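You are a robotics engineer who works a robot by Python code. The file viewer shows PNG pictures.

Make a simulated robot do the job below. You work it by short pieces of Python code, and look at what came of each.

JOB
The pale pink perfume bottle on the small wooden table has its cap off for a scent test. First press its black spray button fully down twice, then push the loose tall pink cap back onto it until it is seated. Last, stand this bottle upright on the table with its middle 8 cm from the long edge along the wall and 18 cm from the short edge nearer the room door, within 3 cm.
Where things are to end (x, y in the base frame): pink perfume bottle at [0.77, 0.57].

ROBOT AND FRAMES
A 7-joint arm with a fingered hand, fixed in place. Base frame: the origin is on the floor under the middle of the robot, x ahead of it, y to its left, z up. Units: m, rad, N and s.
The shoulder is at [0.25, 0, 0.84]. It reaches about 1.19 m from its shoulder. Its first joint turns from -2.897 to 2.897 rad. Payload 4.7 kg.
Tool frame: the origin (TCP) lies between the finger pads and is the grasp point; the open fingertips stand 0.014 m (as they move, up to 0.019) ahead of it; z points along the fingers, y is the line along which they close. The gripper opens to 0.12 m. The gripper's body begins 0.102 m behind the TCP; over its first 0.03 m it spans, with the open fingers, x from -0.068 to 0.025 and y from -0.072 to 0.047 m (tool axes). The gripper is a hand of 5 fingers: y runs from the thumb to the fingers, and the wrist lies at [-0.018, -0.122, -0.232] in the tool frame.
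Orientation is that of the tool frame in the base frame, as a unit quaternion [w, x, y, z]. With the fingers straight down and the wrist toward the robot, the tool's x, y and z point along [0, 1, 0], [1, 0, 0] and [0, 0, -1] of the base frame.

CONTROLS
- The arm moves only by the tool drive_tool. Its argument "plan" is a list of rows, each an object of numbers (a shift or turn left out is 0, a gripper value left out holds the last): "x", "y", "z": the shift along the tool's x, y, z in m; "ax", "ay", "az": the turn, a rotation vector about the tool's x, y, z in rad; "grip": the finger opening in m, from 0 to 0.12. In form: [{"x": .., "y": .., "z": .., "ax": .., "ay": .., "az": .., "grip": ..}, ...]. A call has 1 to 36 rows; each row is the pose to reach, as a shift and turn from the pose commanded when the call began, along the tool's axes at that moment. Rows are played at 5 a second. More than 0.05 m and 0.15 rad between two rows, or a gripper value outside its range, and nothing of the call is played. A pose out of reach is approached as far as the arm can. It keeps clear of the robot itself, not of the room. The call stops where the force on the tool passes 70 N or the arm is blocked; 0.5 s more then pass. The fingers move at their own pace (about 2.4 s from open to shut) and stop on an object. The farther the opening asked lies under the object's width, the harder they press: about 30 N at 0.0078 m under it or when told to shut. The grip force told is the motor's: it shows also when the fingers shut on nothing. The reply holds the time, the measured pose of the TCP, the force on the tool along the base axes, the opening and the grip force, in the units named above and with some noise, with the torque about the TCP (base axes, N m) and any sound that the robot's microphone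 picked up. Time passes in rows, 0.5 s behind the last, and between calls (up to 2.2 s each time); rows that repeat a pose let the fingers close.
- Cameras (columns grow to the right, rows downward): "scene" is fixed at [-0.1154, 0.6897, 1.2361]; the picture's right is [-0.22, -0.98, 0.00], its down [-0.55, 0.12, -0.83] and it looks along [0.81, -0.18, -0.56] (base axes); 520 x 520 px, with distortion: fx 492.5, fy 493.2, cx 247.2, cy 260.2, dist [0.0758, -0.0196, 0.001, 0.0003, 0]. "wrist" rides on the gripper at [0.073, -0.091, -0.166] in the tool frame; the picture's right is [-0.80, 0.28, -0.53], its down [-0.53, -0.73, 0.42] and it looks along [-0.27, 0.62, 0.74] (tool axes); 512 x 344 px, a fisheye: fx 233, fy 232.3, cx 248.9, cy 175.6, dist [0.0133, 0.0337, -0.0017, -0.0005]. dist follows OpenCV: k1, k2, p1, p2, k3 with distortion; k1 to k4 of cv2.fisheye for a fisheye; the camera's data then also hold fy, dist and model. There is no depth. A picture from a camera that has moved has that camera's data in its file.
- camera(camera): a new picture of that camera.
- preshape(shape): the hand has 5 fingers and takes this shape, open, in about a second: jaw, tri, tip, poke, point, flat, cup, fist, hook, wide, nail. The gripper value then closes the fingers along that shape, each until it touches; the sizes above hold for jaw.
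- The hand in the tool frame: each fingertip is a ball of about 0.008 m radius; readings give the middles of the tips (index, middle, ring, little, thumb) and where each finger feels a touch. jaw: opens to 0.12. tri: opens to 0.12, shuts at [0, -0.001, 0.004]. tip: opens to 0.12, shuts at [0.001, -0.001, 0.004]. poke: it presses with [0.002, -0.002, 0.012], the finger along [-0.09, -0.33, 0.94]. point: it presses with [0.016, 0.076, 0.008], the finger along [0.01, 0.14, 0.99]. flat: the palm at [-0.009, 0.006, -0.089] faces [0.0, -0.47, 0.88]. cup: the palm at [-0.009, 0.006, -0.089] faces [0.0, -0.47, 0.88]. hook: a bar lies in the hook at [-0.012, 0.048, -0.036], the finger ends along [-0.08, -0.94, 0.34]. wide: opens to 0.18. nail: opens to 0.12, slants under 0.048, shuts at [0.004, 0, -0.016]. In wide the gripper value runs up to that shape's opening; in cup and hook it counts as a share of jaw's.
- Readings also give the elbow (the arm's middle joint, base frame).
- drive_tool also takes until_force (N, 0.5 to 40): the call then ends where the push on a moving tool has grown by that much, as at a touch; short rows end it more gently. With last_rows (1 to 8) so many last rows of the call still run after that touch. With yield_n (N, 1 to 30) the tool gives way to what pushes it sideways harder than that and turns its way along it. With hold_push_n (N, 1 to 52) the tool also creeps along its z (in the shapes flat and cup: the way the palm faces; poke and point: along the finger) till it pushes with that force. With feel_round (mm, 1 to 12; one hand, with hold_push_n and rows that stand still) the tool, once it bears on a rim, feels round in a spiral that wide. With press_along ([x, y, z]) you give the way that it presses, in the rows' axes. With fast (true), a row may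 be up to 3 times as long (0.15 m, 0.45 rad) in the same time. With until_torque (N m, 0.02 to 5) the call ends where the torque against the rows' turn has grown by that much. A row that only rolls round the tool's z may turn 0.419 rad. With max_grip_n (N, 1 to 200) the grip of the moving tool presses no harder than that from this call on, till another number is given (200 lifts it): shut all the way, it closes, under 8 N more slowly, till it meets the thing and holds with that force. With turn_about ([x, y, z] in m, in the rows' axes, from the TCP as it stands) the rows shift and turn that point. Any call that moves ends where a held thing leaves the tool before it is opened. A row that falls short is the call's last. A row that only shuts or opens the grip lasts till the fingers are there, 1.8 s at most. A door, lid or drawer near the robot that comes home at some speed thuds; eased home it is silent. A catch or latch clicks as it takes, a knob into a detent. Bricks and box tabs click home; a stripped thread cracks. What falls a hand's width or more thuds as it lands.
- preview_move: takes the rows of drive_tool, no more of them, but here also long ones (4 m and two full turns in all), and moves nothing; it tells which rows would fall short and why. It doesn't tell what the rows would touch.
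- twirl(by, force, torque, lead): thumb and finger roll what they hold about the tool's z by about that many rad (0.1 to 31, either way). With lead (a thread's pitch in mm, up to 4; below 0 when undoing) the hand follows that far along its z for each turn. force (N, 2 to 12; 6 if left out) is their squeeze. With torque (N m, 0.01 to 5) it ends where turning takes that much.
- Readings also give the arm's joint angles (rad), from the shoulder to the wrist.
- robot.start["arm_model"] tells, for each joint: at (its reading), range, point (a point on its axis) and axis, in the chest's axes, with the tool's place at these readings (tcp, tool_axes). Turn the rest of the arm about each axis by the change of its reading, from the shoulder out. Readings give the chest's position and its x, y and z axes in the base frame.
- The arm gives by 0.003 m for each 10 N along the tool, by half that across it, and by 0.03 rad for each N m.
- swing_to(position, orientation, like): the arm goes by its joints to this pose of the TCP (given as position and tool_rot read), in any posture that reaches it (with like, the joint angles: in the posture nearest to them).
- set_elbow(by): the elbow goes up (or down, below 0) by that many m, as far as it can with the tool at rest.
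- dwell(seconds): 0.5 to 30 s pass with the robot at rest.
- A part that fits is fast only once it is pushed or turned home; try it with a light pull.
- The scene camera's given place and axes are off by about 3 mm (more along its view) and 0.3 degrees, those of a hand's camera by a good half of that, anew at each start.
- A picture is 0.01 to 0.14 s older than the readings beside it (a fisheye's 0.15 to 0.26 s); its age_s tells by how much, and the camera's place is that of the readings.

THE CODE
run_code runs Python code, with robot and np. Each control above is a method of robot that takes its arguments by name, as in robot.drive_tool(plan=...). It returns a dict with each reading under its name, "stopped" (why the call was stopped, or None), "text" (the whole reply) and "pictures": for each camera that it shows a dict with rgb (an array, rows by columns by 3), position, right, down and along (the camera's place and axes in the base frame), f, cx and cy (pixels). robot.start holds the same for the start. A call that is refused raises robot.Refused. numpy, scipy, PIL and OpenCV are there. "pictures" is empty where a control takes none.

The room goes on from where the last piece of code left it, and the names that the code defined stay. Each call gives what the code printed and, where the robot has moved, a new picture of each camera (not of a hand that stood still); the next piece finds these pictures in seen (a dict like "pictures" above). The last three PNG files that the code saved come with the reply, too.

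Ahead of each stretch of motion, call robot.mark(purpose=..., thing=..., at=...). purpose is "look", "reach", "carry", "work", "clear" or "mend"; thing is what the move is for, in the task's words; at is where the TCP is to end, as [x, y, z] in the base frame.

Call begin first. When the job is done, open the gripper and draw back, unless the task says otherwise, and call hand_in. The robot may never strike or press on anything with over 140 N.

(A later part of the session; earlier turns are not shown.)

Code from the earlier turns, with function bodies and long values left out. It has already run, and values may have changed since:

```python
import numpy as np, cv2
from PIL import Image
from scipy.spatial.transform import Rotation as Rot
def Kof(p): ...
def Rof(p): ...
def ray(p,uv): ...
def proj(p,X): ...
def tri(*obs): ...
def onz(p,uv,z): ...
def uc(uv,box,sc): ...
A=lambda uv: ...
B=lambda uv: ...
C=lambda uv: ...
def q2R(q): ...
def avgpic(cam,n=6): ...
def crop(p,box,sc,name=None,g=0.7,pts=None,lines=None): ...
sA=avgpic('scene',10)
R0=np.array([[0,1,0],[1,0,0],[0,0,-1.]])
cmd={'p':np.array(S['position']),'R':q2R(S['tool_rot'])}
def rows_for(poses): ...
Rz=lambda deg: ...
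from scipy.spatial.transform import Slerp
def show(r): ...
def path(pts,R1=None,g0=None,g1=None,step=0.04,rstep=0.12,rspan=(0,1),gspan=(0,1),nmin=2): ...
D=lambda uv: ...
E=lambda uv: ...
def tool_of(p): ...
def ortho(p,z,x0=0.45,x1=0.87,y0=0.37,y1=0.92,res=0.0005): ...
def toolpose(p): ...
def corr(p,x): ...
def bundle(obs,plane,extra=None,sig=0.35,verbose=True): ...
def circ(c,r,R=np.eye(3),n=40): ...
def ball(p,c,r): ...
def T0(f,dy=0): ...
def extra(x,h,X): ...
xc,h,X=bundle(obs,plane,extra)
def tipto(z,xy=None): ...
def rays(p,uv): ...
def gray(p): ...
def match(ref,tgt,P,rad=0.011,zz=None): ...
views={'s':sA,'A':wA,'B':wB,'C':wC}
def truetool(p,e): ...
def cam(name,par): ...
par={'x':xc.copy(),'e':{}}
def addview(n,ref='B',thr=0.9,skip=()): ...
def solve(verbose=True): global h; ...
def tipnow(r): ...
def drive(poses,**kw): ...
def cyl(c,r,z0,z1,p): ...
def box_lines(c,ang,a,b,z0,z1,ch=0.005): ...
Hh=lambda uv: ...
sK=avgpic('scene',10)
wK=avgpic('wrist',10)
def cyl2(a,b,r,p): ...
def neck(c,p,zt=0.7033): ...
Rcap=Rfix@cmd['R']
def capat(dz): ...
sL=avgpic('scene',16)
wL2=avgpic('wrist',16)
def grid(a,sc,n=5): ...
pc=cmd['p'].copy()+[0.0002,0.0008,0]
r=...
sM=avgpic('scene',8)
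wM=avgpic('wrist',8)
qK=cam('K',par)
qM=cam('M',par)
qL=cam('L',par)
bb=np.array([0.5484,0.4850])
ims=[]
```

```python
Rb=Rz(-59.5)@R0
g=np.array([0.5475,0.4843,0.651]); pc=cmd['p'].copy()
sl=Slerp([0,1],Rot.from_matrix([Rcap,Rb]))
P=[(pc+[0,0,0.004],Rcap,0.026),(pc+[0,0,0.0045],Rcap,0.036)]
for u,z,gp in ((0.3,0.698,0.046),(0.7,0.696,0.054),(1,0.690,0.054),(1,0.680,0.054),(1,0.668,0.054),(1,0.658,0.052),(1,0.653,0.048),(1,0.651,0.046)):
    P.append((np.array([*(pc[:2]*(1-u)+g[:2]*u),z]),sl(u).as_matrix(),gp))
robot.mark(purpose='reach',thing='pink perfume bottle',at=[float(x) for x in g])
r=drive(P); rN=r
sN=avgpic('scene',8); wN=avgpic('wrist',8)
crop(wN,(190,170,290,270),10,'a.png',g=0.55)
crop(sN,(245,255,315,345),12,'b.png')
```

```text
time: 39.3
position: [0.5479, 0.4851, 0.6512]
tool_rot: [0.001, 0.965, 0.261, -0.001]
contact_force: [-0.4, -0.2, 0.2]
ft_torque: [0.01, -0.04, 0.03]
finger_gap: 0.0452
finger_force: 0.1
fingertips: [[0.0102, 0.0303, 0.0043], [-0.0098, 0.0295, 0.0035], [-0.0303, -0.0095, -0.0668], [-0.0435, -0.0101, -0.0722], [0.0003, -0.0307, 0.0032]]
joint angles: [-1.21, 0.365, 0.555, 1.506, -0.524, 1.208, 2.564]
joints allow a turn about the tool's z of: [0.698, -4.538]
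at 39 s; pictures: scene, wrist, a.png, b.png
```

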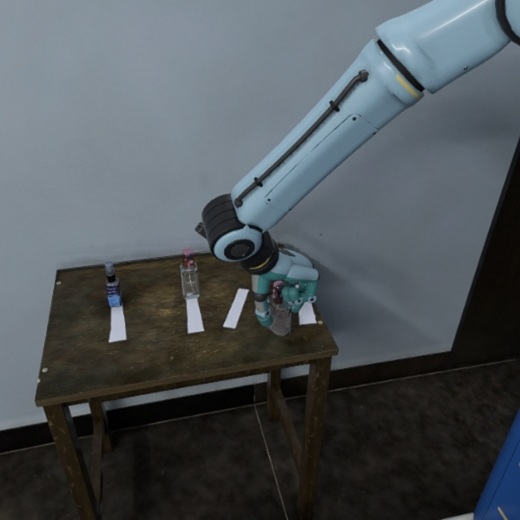

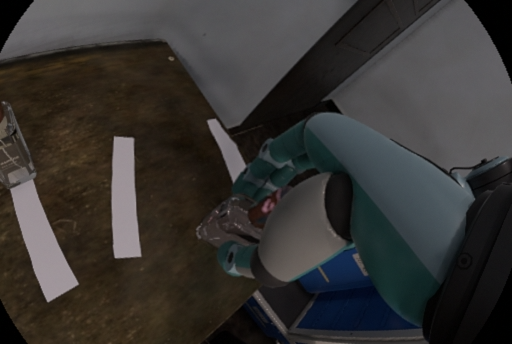

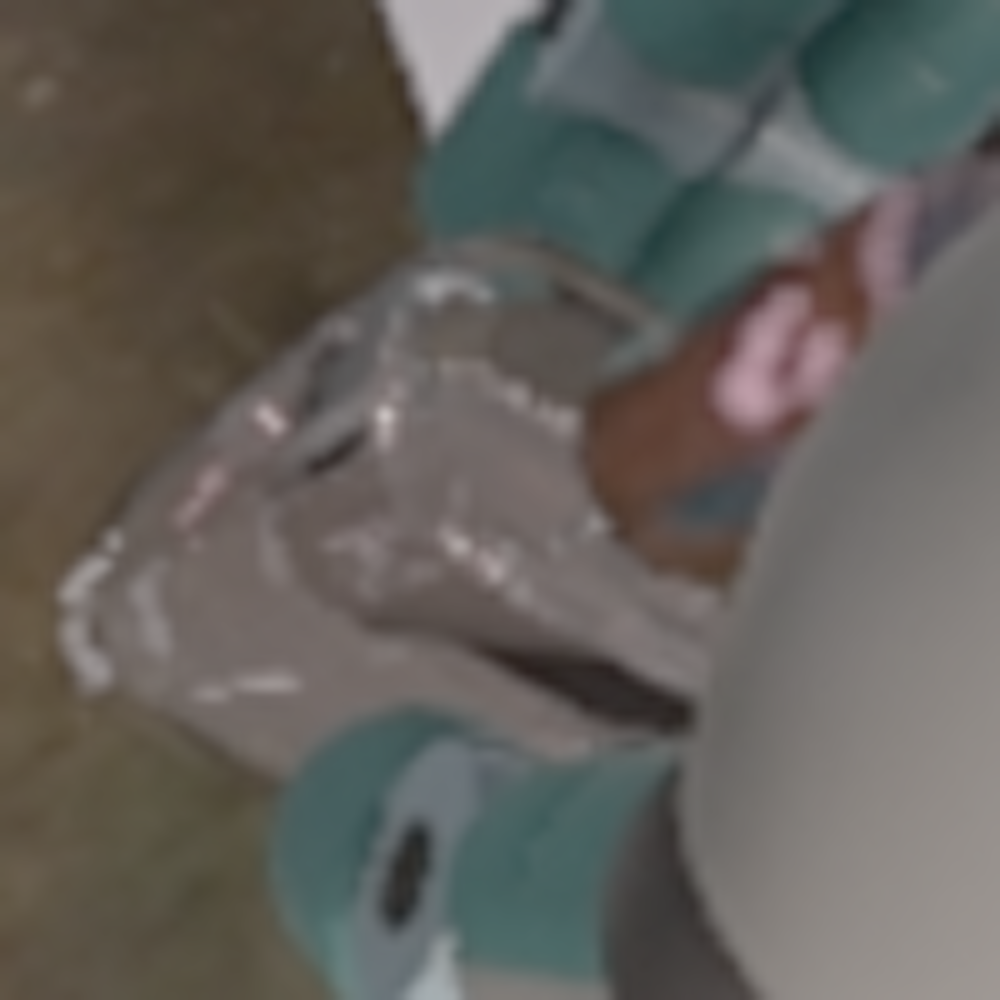

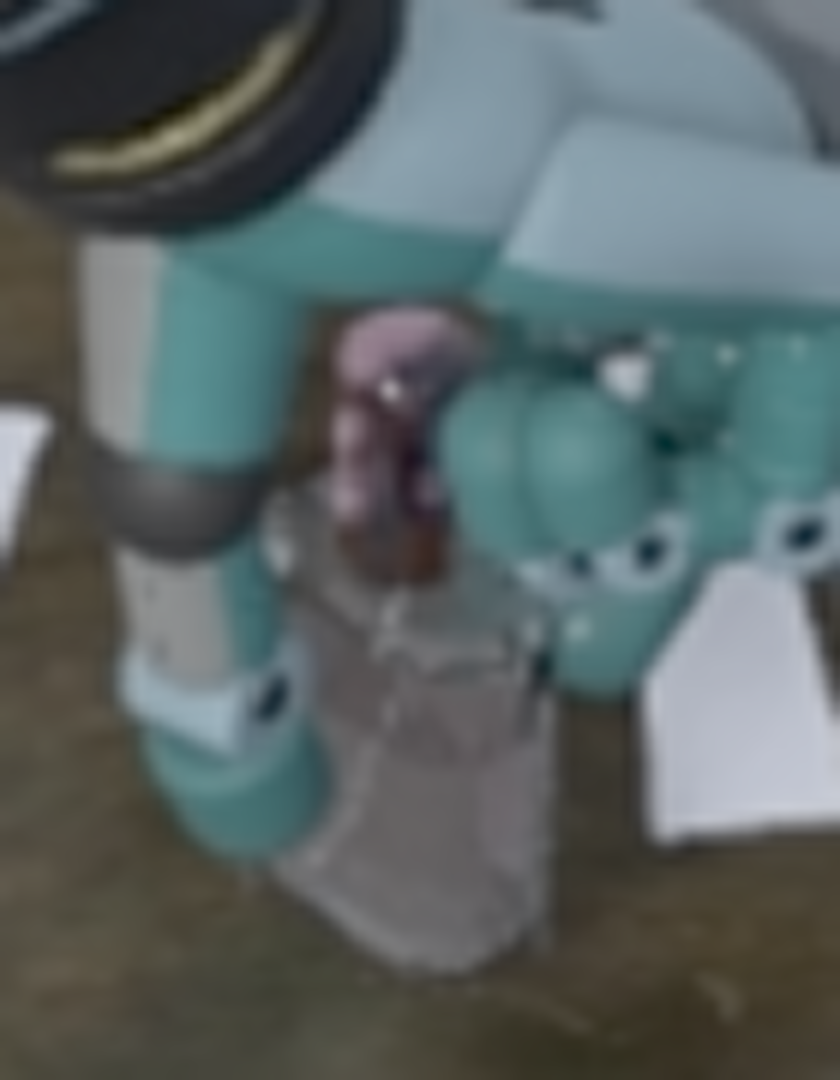

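```python
g=cmd['p'].copy()
r=drive([(g,Rb,0.038),(g,Rb,0.0),(g,Rb,0.0)],max_grip_n=18); rO=r
sO=avgpic('scene',6); wO=avgpic('wrist',6)
crop(wO,(190,170,290,270),10,'a.png',g=0.55)
crop(sO,(245,255,315,345),12,'b.png')
```

```text
time: 42.1
position: [0.5479, 0.4851, 0.6511]
tool_rot: [0.001, 0.965, 0.261, -0.001]
contact_force: [0.5, -0.5, 0.3]
mean force: [0.08, 0.05, 0.04]
ft_torque: [0.01, 0.0, -0.03]
finger_gap: 0.0225
finger_force: 18.4
fingertips: [[0.0108, 0.0162, 0.0053], [-0.0111, 0.017, 0.0034], [-0.0279, -0.0082, -0.0757], [-0.043, -0.0088, -0.0823], [-0.0002, -0.0256, 0.0027]]
touch: [[0.0111, 0.0105, 0.0055], [-0.0111, 0.0109, 0.0044], -, -, [0.0001, -0.0176, 0.003]]
joint angles: [-1.21, 0.365, 0.555, 1.506, -0.524, 1.208, 2.564]
joints allow a turn about the tool's z of: [0.698, -4.538]
at 42 s; pictures: scene, wrist, a.png, b.png
```

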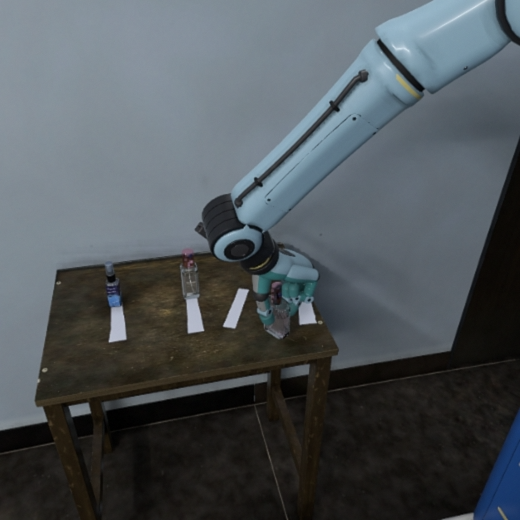

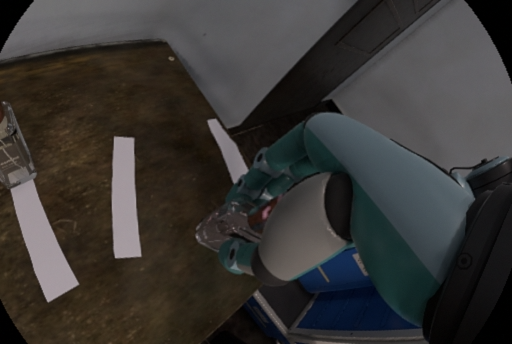

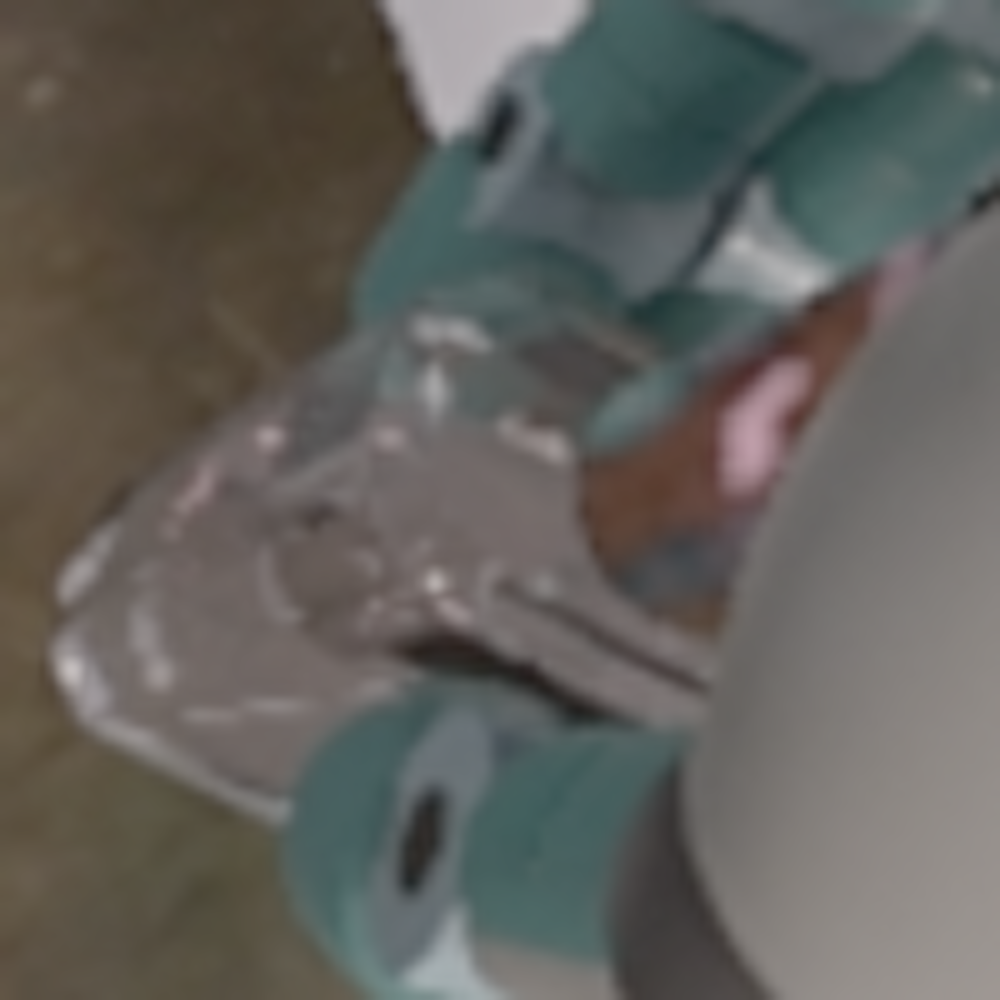

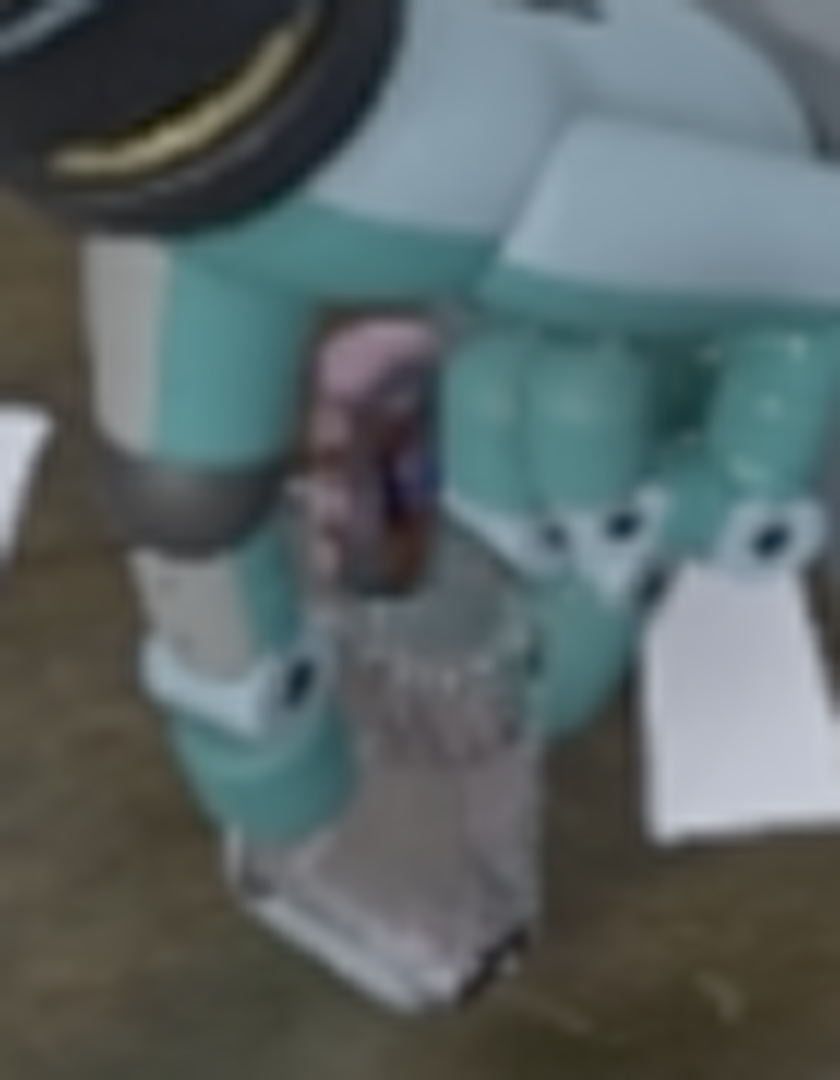

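```python
dst=np.array([0.7713,0.566,0.651])
P=path([cmd['p']+[0,0,0.08],[0.70,0.47,0.72],[0.775,0.52,0.72],dst+[0,0,0.06],dst+[0,0,0.009]],step=0.027)
for p,R,_ in P:
    kn=p+R@[0.0,-0.055,-0.045]; print(p,round(np.linalg.norm(kn[:2]-[0.6915,0.630]),3))
robot.mark(purpose='carry',thing='pink perfume bottle',at=[float(x) for x in dst])
r=drive(P); rP=r
sP=avgpic('scene',6); wP=avgpic('wrist',6)
crop(wP,(130,130,330,330),5,'a.png',g=0.55)
crop(sP,(170,205,290,315),9,'b.png')
```

```text
[0.5476 0.4843 0.6538] 0.198
[0.5487 0.4842 0.6617] 0.197
[0.5532 0.4839 0.6732] 0.193
[0.5636 0.4835 0.6857] 0.185
[0.5798 0.4834 0.6965] 0.171
[0.6003 0.4842 0.7047] 0.155
[0.6236 0.4861 0.7105] 0.136
[0.6484 0.4897 0.7143] 0.117
[0.6737 0.4951 0.7163] 0.099
[0.6986 0.5026 0.7166] 0.083
[0.7218 0.5125 0.7153] 0.07
[0.7423 0.5247 0.7119] 0.062
[0.7581 0.5387 0.7057] 0.059
[0.7675 0.5523 0.6955] 0.057
[0.7708 0.5614 0.6825] 0.056
[0.7713 0.5651 0.6707] 0.055
[0.7713 0.5659 0.6628] 0.054
[0.7713 0.566  0.66  ] 0.054
time: 46.2
position: [0.7722, 0.5676, 0.6606]
tool_rot: [0.0, 0.965, 0.263, 0.0]
contact_force: [-0.3, 0.3, -0.9]
ft_torque: [0.03, -0.02, -0.02]
finger_gap: 0.0221
finger_force: 18.1
fingertips: [[0.0108, 0.0162, 0.0053], [-0.0103, 0.0165, 0.0043], [-0.0303, -0.0052, -0.0782], [-0.0436, -0.0073, -0.0845], [-0.0002, -0.0256, 0.0027]]
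touch: [[0.0113, 0.0104, 0.0046], [-0.0099, 0.0112, 0.004], -, -, [0.0005, -0.0194, 0.0028]]
joint angles: [-0.979, 0.775, 0.344, 1.004, -0.585, 1.375, 2.243]
joints allow a turn about the tool's z of: [1.047, -1.745]
at 46 s; pictures: scene, wrist, a.png, b.png
```

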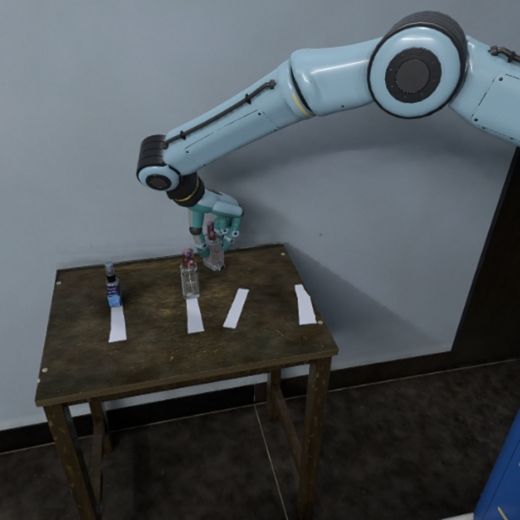

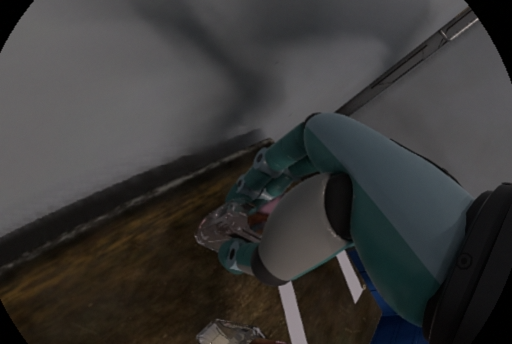

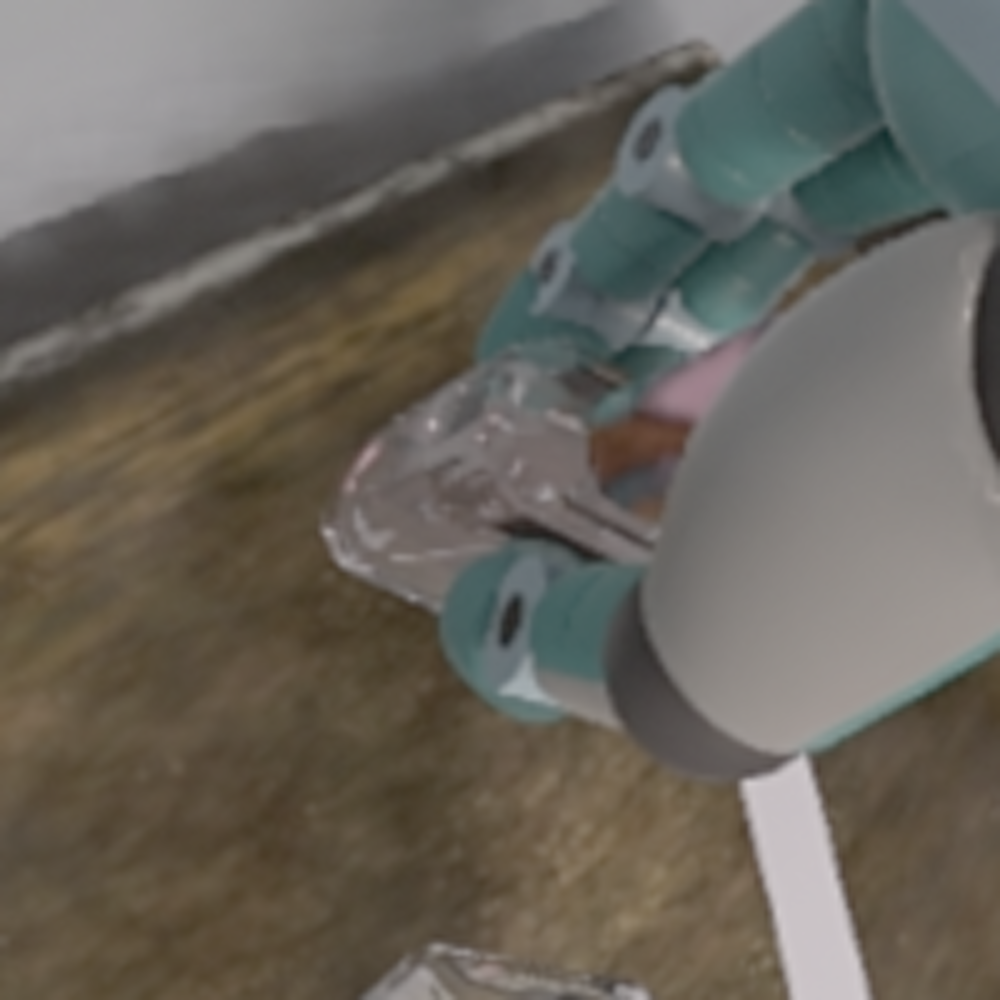

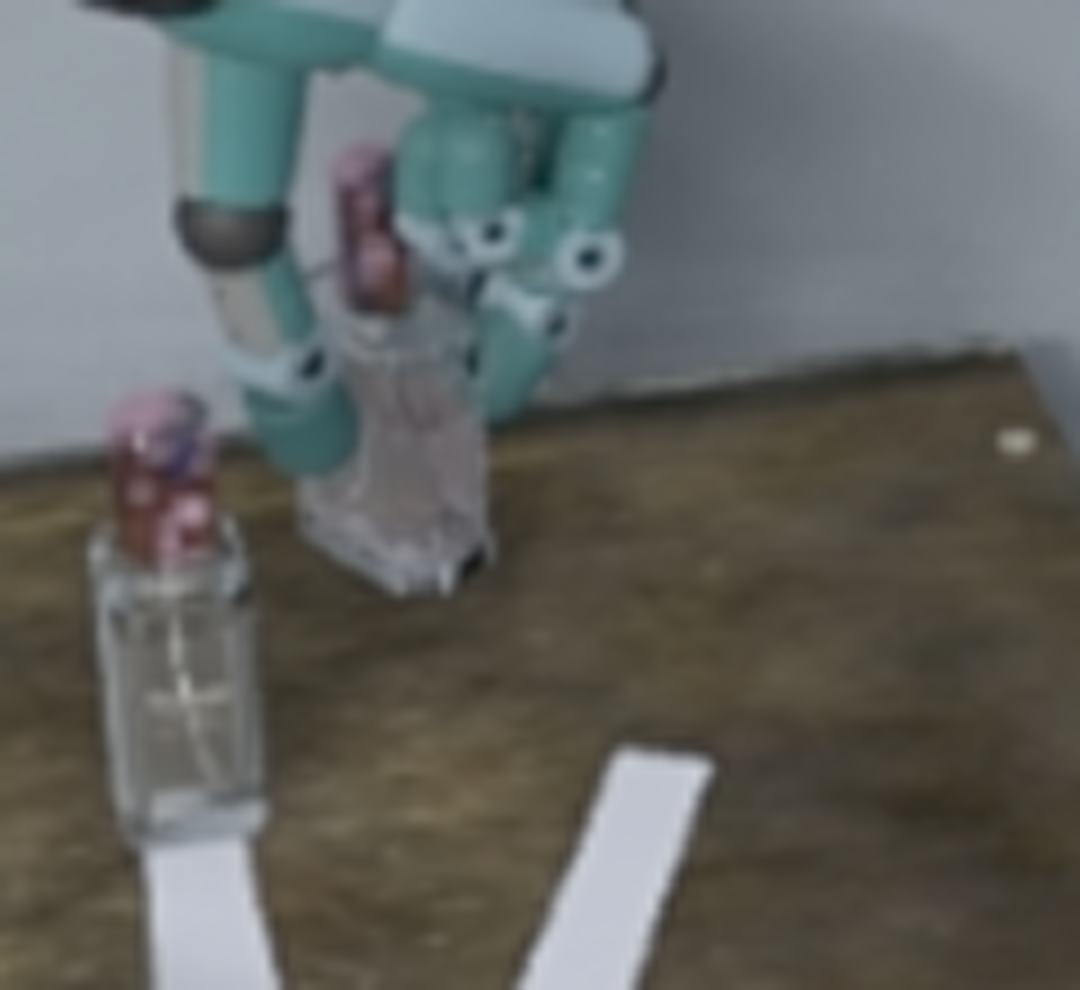

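```python
Rd=Rb@Rot.from_rotvec([0.03,0,0]).as_matrix()
pc=cmd['p']+Rb@[0,0.001,0]
sl=Slerp([0,1],Rot.from_matrix([Rb,Rd]))
P=[(pc-[0,0,d],sl(min(1,u)).as_matrix()) for d,u in ((0.002,0.5),(0.0045,1),(0.0065,1),(0.008,1),(0.0095,1),(0.011,1),(0.0125,1),(0.014,1),(0.0155,1))]
r=drive(P,until_force=3); rQ=r
sQ=avgpic('scene',6); qs=corr(sQ,par['x'])
crop(qs,(185,210,250,285),14,'b.png',lines=box_lines([0.77,0.57],np.radians(30.5),0.0245,0.014,h,0.669,ch=0.006)+cyl([0.77,0.57],0.0105,0.672,0.7075,qs))
```

```text
time: 48.3
position: [0.7731, 0.5646, 0.6512]
tool_rot: [-0.015, 0.965, 0.262, -0.001]
contact_force: [-0.2, 0.2, -1.2]
ft_torque: [-0.04, 0.05, -0.02]
finger_gap: 0.0211
finger_force: 17.8
fingertips: [[0.0108, 0.0162, 0.0053], [-0.0096, 0.0165, 0.0046], [-0.0303, -0.0052, -0.0782], [-0.0436, -0.0073, -0.0845], [-0.0002, -0.0256, 0.0027]]
touch: [[0.0109, 0.01, 0.0045], [-0.0095, 0.0098, 0.004], -, -, [0.0012, -0.0184, 0.0024]]
joint angles: [-0.97, 0.766, 0.356, 1.018, -0.569, 1.333, 2.246]
joints allow a turn about the tool's z of: [1.047, -1.745]
stopped in row 8: the force on the tool changed by as much as was asked; the commanded pose now lies on the row's line, as far along as the tool got
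at 48 s; pictures: scene, wrist, b.png
```

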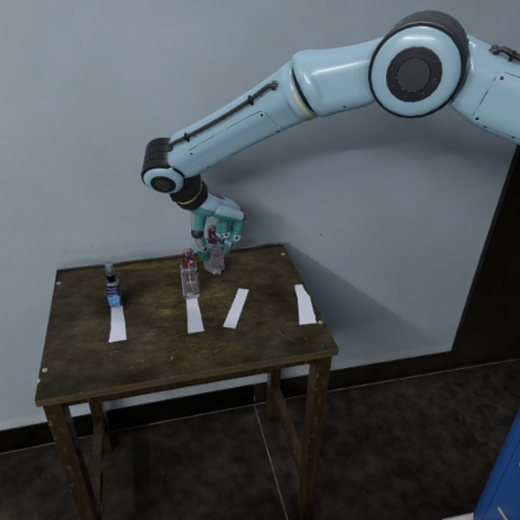

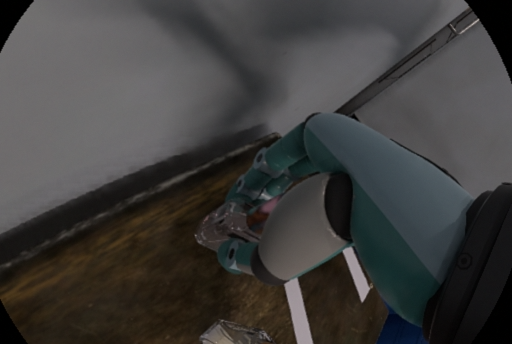

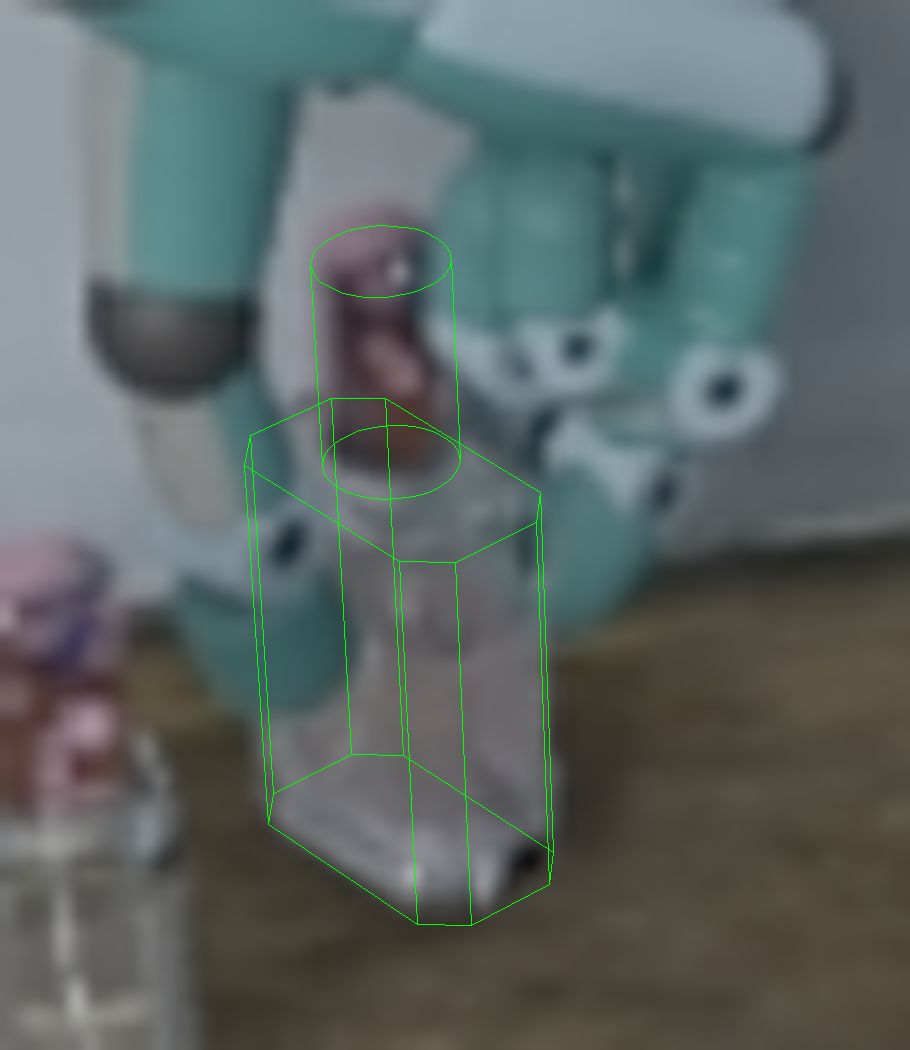

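```python
pc=cmd['p'].copy(); Rn=cmd['R'].copy(); print(pc)
p1=pc-[0,0,0.0012]
P=[(p1,Rn,None),(p1,Rn,0.03),(p1,Rn,0.038),(p1,Rn,0.046),(p1,Rn,0.054),(p1,Rn,0.056)]
save=dict(cmd); cmd['p']=p1
end=np.array([0.70,0.50,0.86])
P+=path([p1+[0,0,0.10],p1+[0,0,0.16],end],step=0.03,g0=0.056,g1=0.09,gspan=(0.5,1.0))
cmd.update(save)
for p in P: print(p[0],p[2])
robot.mark(purpose='clear',thing='pink perfume bottle',at=[float(x) for x in end])
r=drive(P)
sR=avgpic('scene',10); wR=avgpic('wrist',10); qs=corr(sR,par['x'])
crop(qs,(185,210,250,285),14,'a.png',lines=box_lines([0.77,0.57],np.radians(30.5),0.0245,0.014,h,0.669,ch=0.006)+cyl([0.77,0.57],0.0105,0.672,0.7075,qs))
Image.fromarray(np.vstack([crop(s,(30,210,350,365),4) for s in (sA,sR)])).save('b.png')
```

```text
[0.7718 0.5651 0.6512]
[0.7718 0.5651 0.65  ] None
[0.7718 0.5651 0.65  ] 0.03
[0.7718 0.5651 0.65  ] 0.038
[0.7718 0.5651 0.65  ] 0.046
[0.7718 0.5651 0.65  ] 0.054
[0.7718 0.5651 0.65  ] 0.056
[0.7718 0.5651 0.6542] 0.056
[0.7718 0.5651 0.6659] 0.056
[0.7717 0.565  0.6837] 0.056
[0.7712 0.5646 0.7062] 0.056
[0.7697 0.5632 0.7321] 0.056
[0.766  0.5599 0.7596] 0.056
[0.7589 0.5534 0.7866] 0.05861538461538461
[0.7479 0.5434 0.8103] 0.06384615384615384
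[0.7346 0.5314 0.829 ] 0.06907692307692308
[0.7214 0.5195 0.8429] 0.07430769230769231
[0.7103 0.5093 0.8524] 0.07953846153846153
[0.7028 0.5025 0.8581] 0.08476923076923076
[0.7  0.5  0.86] 0.09
time: 54.7
position: [0.7014, 0.4992, 0.8573]
tool_rot: [-0.014, 0.965, 0.262, -0.005]
contact_force: [0.9, 1.4, -0.7]
ft_torque: [0.0, -0.04, 0.02]
finger_gap: 0.0909
finger_force: 0.1
fingertips: [[0.0105, 0.0532, 0.0047], [-0.0107, 0.0529, 0.0051], [-0.0297, -0.0084, -0.0659], [-0.043, -0.0104, -0.0736], [-0.0003, -0.054, 0.0046]]
joint angles: [-1.002, 0.386, 0.335, 1.244, -0.541, 1.499, 2.173]
joints allow a turn about the tool's z of: [1.047, -1.571]
at 55 s; pictures: scene, wrist, a.png, b.png
```

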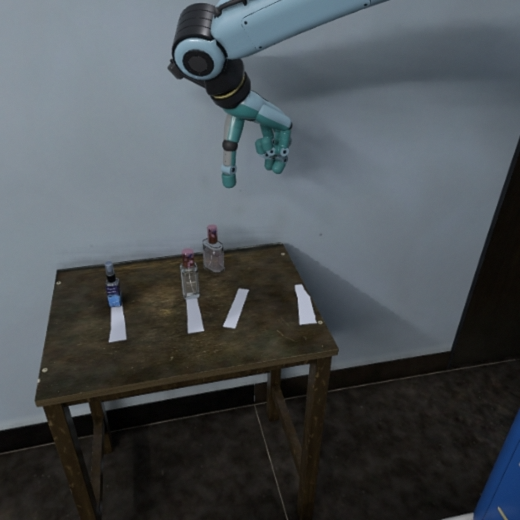

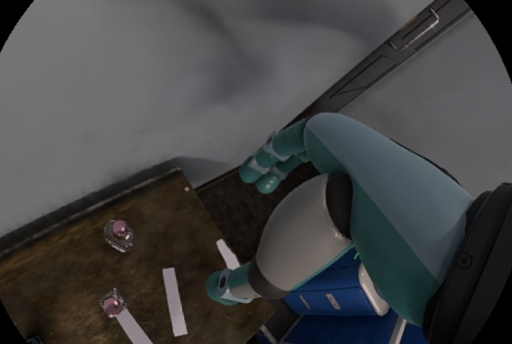

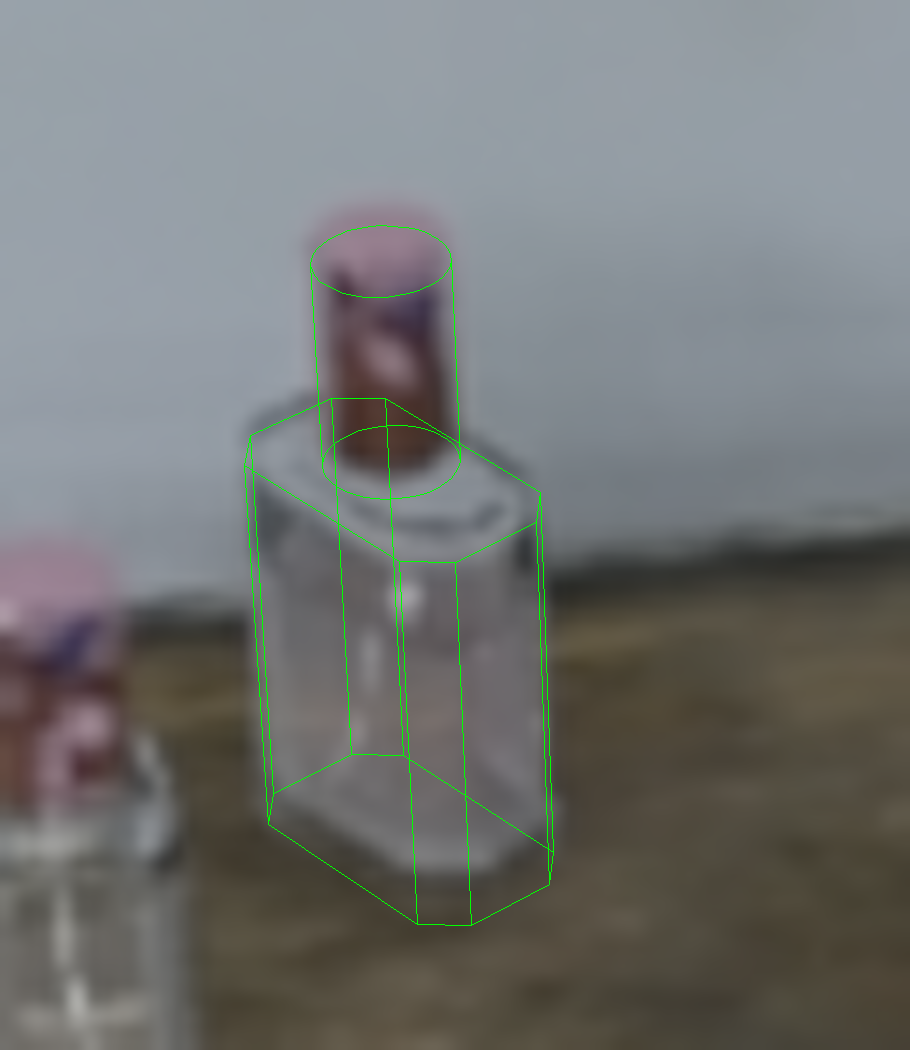

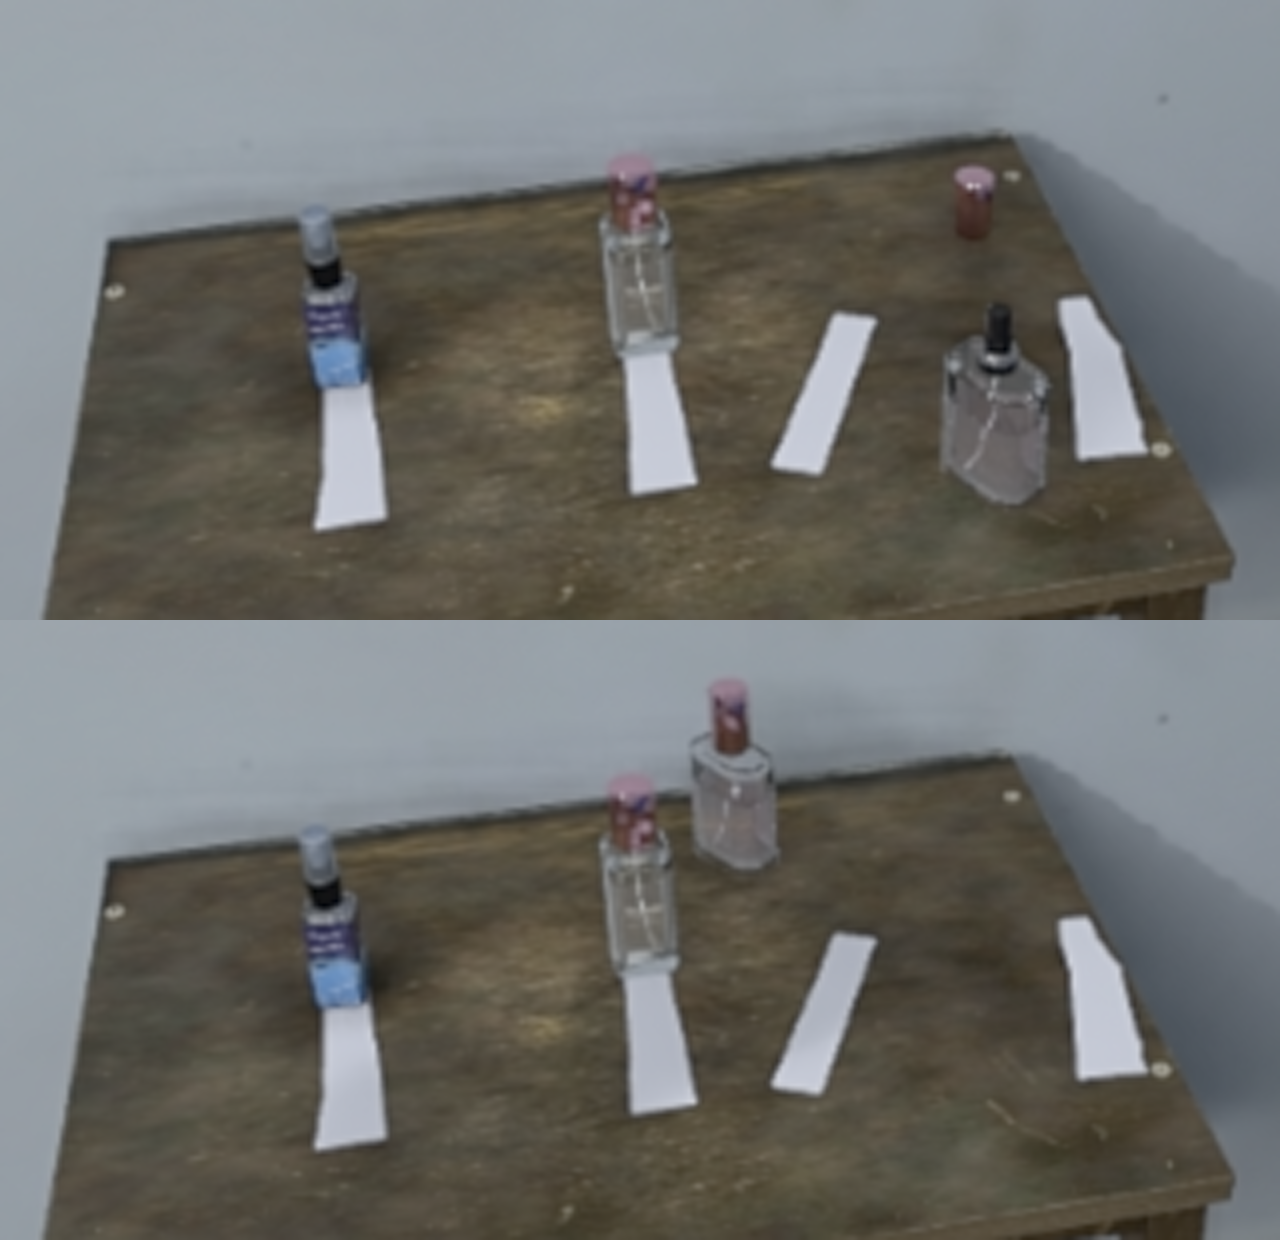

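```python
views['R']=wR; par['e']['R']=np.zeros(6); addview('R',ref='K',skip=('p5','p6')); solve(False)
q=cam('R',par)
crop(q,(95,210,145,260),18,'a.png',g=0.55,lines=cyl([0.772,0.57],0.0105,0.672,0.7085,q))
T,e=tri((qs,uc((378,242),(185,210),14)),(q,(119.6,227.6))); print(T,e)
print('from wall edge',0.8415-T[0],'from door-side edge',T[1]-0.391)
```

```text
R p2 [0.99 0.28] 0.992 | R p3 [0.92 0.01] 0.993 | R p4 [ 0.93 -0.  ] 0.996 | R screwBR [ 0.89 -0.13] 0.988 | 
cost 23.2 dof 174 h 0.6016 x [ 0.0009  0.0005 -0.0008 -0.0065 -0.0037  0.0013  0.0011  0.0013  0.0036 -0.0012  0.0028 -0.0015]
A [-0.      0.      0.0002  0.0005  0.0007 -0.0015] tcp [0.4457 0.3814 0.9577] given [0.4459 0.3815 0.9576]
B [-0.0002  0.0011 -0.0006 -0.0029 -0.0006 -0.0001] tcp [0.5374 0.4838 0.7831] given [0.5375 0.4833 0.7838]
C [-0.0002  0.0001  0.0018  0.0018 -0.      0.    ] tcp [0.5455 0.4797 0.7264] given [0.5457 0.4793 0.7245]
H [ 0.0003 -0.0001 -0.0003 -0.0008 -0.0005 -0.0009] tcp [0.7519 0.4422 0.6804] given [0.7515 0.4426 0.6805]
I [-0. -0. -0.  0. -0.  0.] tcp [0.7512 0.4413 0.6325] given [0.7512 0.4413 0.6325]
J [ 0. -0. -0.  0. -0. -0.] tcp [0.7493 0.4433 0.6311] given [0.7493 0.4433 0.6311]
K [-0.0002 -0.0005  0.0005 -0.0039 -0.0007 -0.0003] tcp [0.548  0.4873 0.7409] given [0.5481 0.4887 0.74  ]
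L [-0.0002  0.0001 -0.0001 -0.0009 -0.0001  0.0015] tcp [0.5469 0.4883 0.7104] given [0.547  0.4883 0.7103]
M [ 0.0006 -0.0006 -0.0001 -0.0013 -0.0011  0.0015] tcp [0.5467 0.489  0.6994] given [0.5457 0.4897 0.6992]
R [ 0.0002  0.0001 -0.0008  0.0018 -0.0014  0.0006] tcp [0.7014 0.5016 0.8582] given [0.7009 0.501  0.8591]
btn [0.5481 0.4844 0.7032] [0.001  0.0007 0.0008] {'s': [-0.0, 0.0], 'A': [0.1, 0.1], 'B': [-0.2, 0.0], 'C': [0.2, -0.1]}
captop [0.7504 0.4402 0.637 ] [0.001  0.001  0.0012] {'s': [-0.1, 0.1], 'A': [0.2, -0.1], 'H': [0.0, 0.0]}
[0.7731 0.5701 0.709 ] [0.0003, 0.0003]
from wall edge 0.0684238574862388 from door-side edge 0.17913432729113843
at 55 s; pictures: a.png
```

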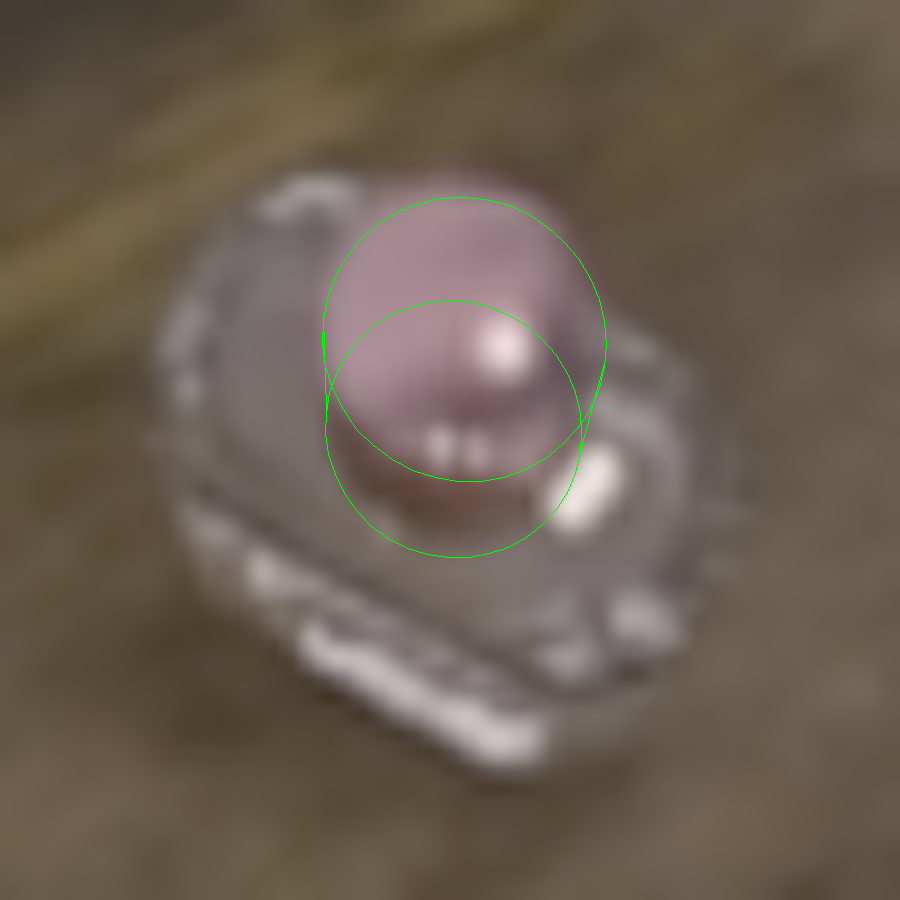

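Request:
hand_in()

```text
Handed in.
```

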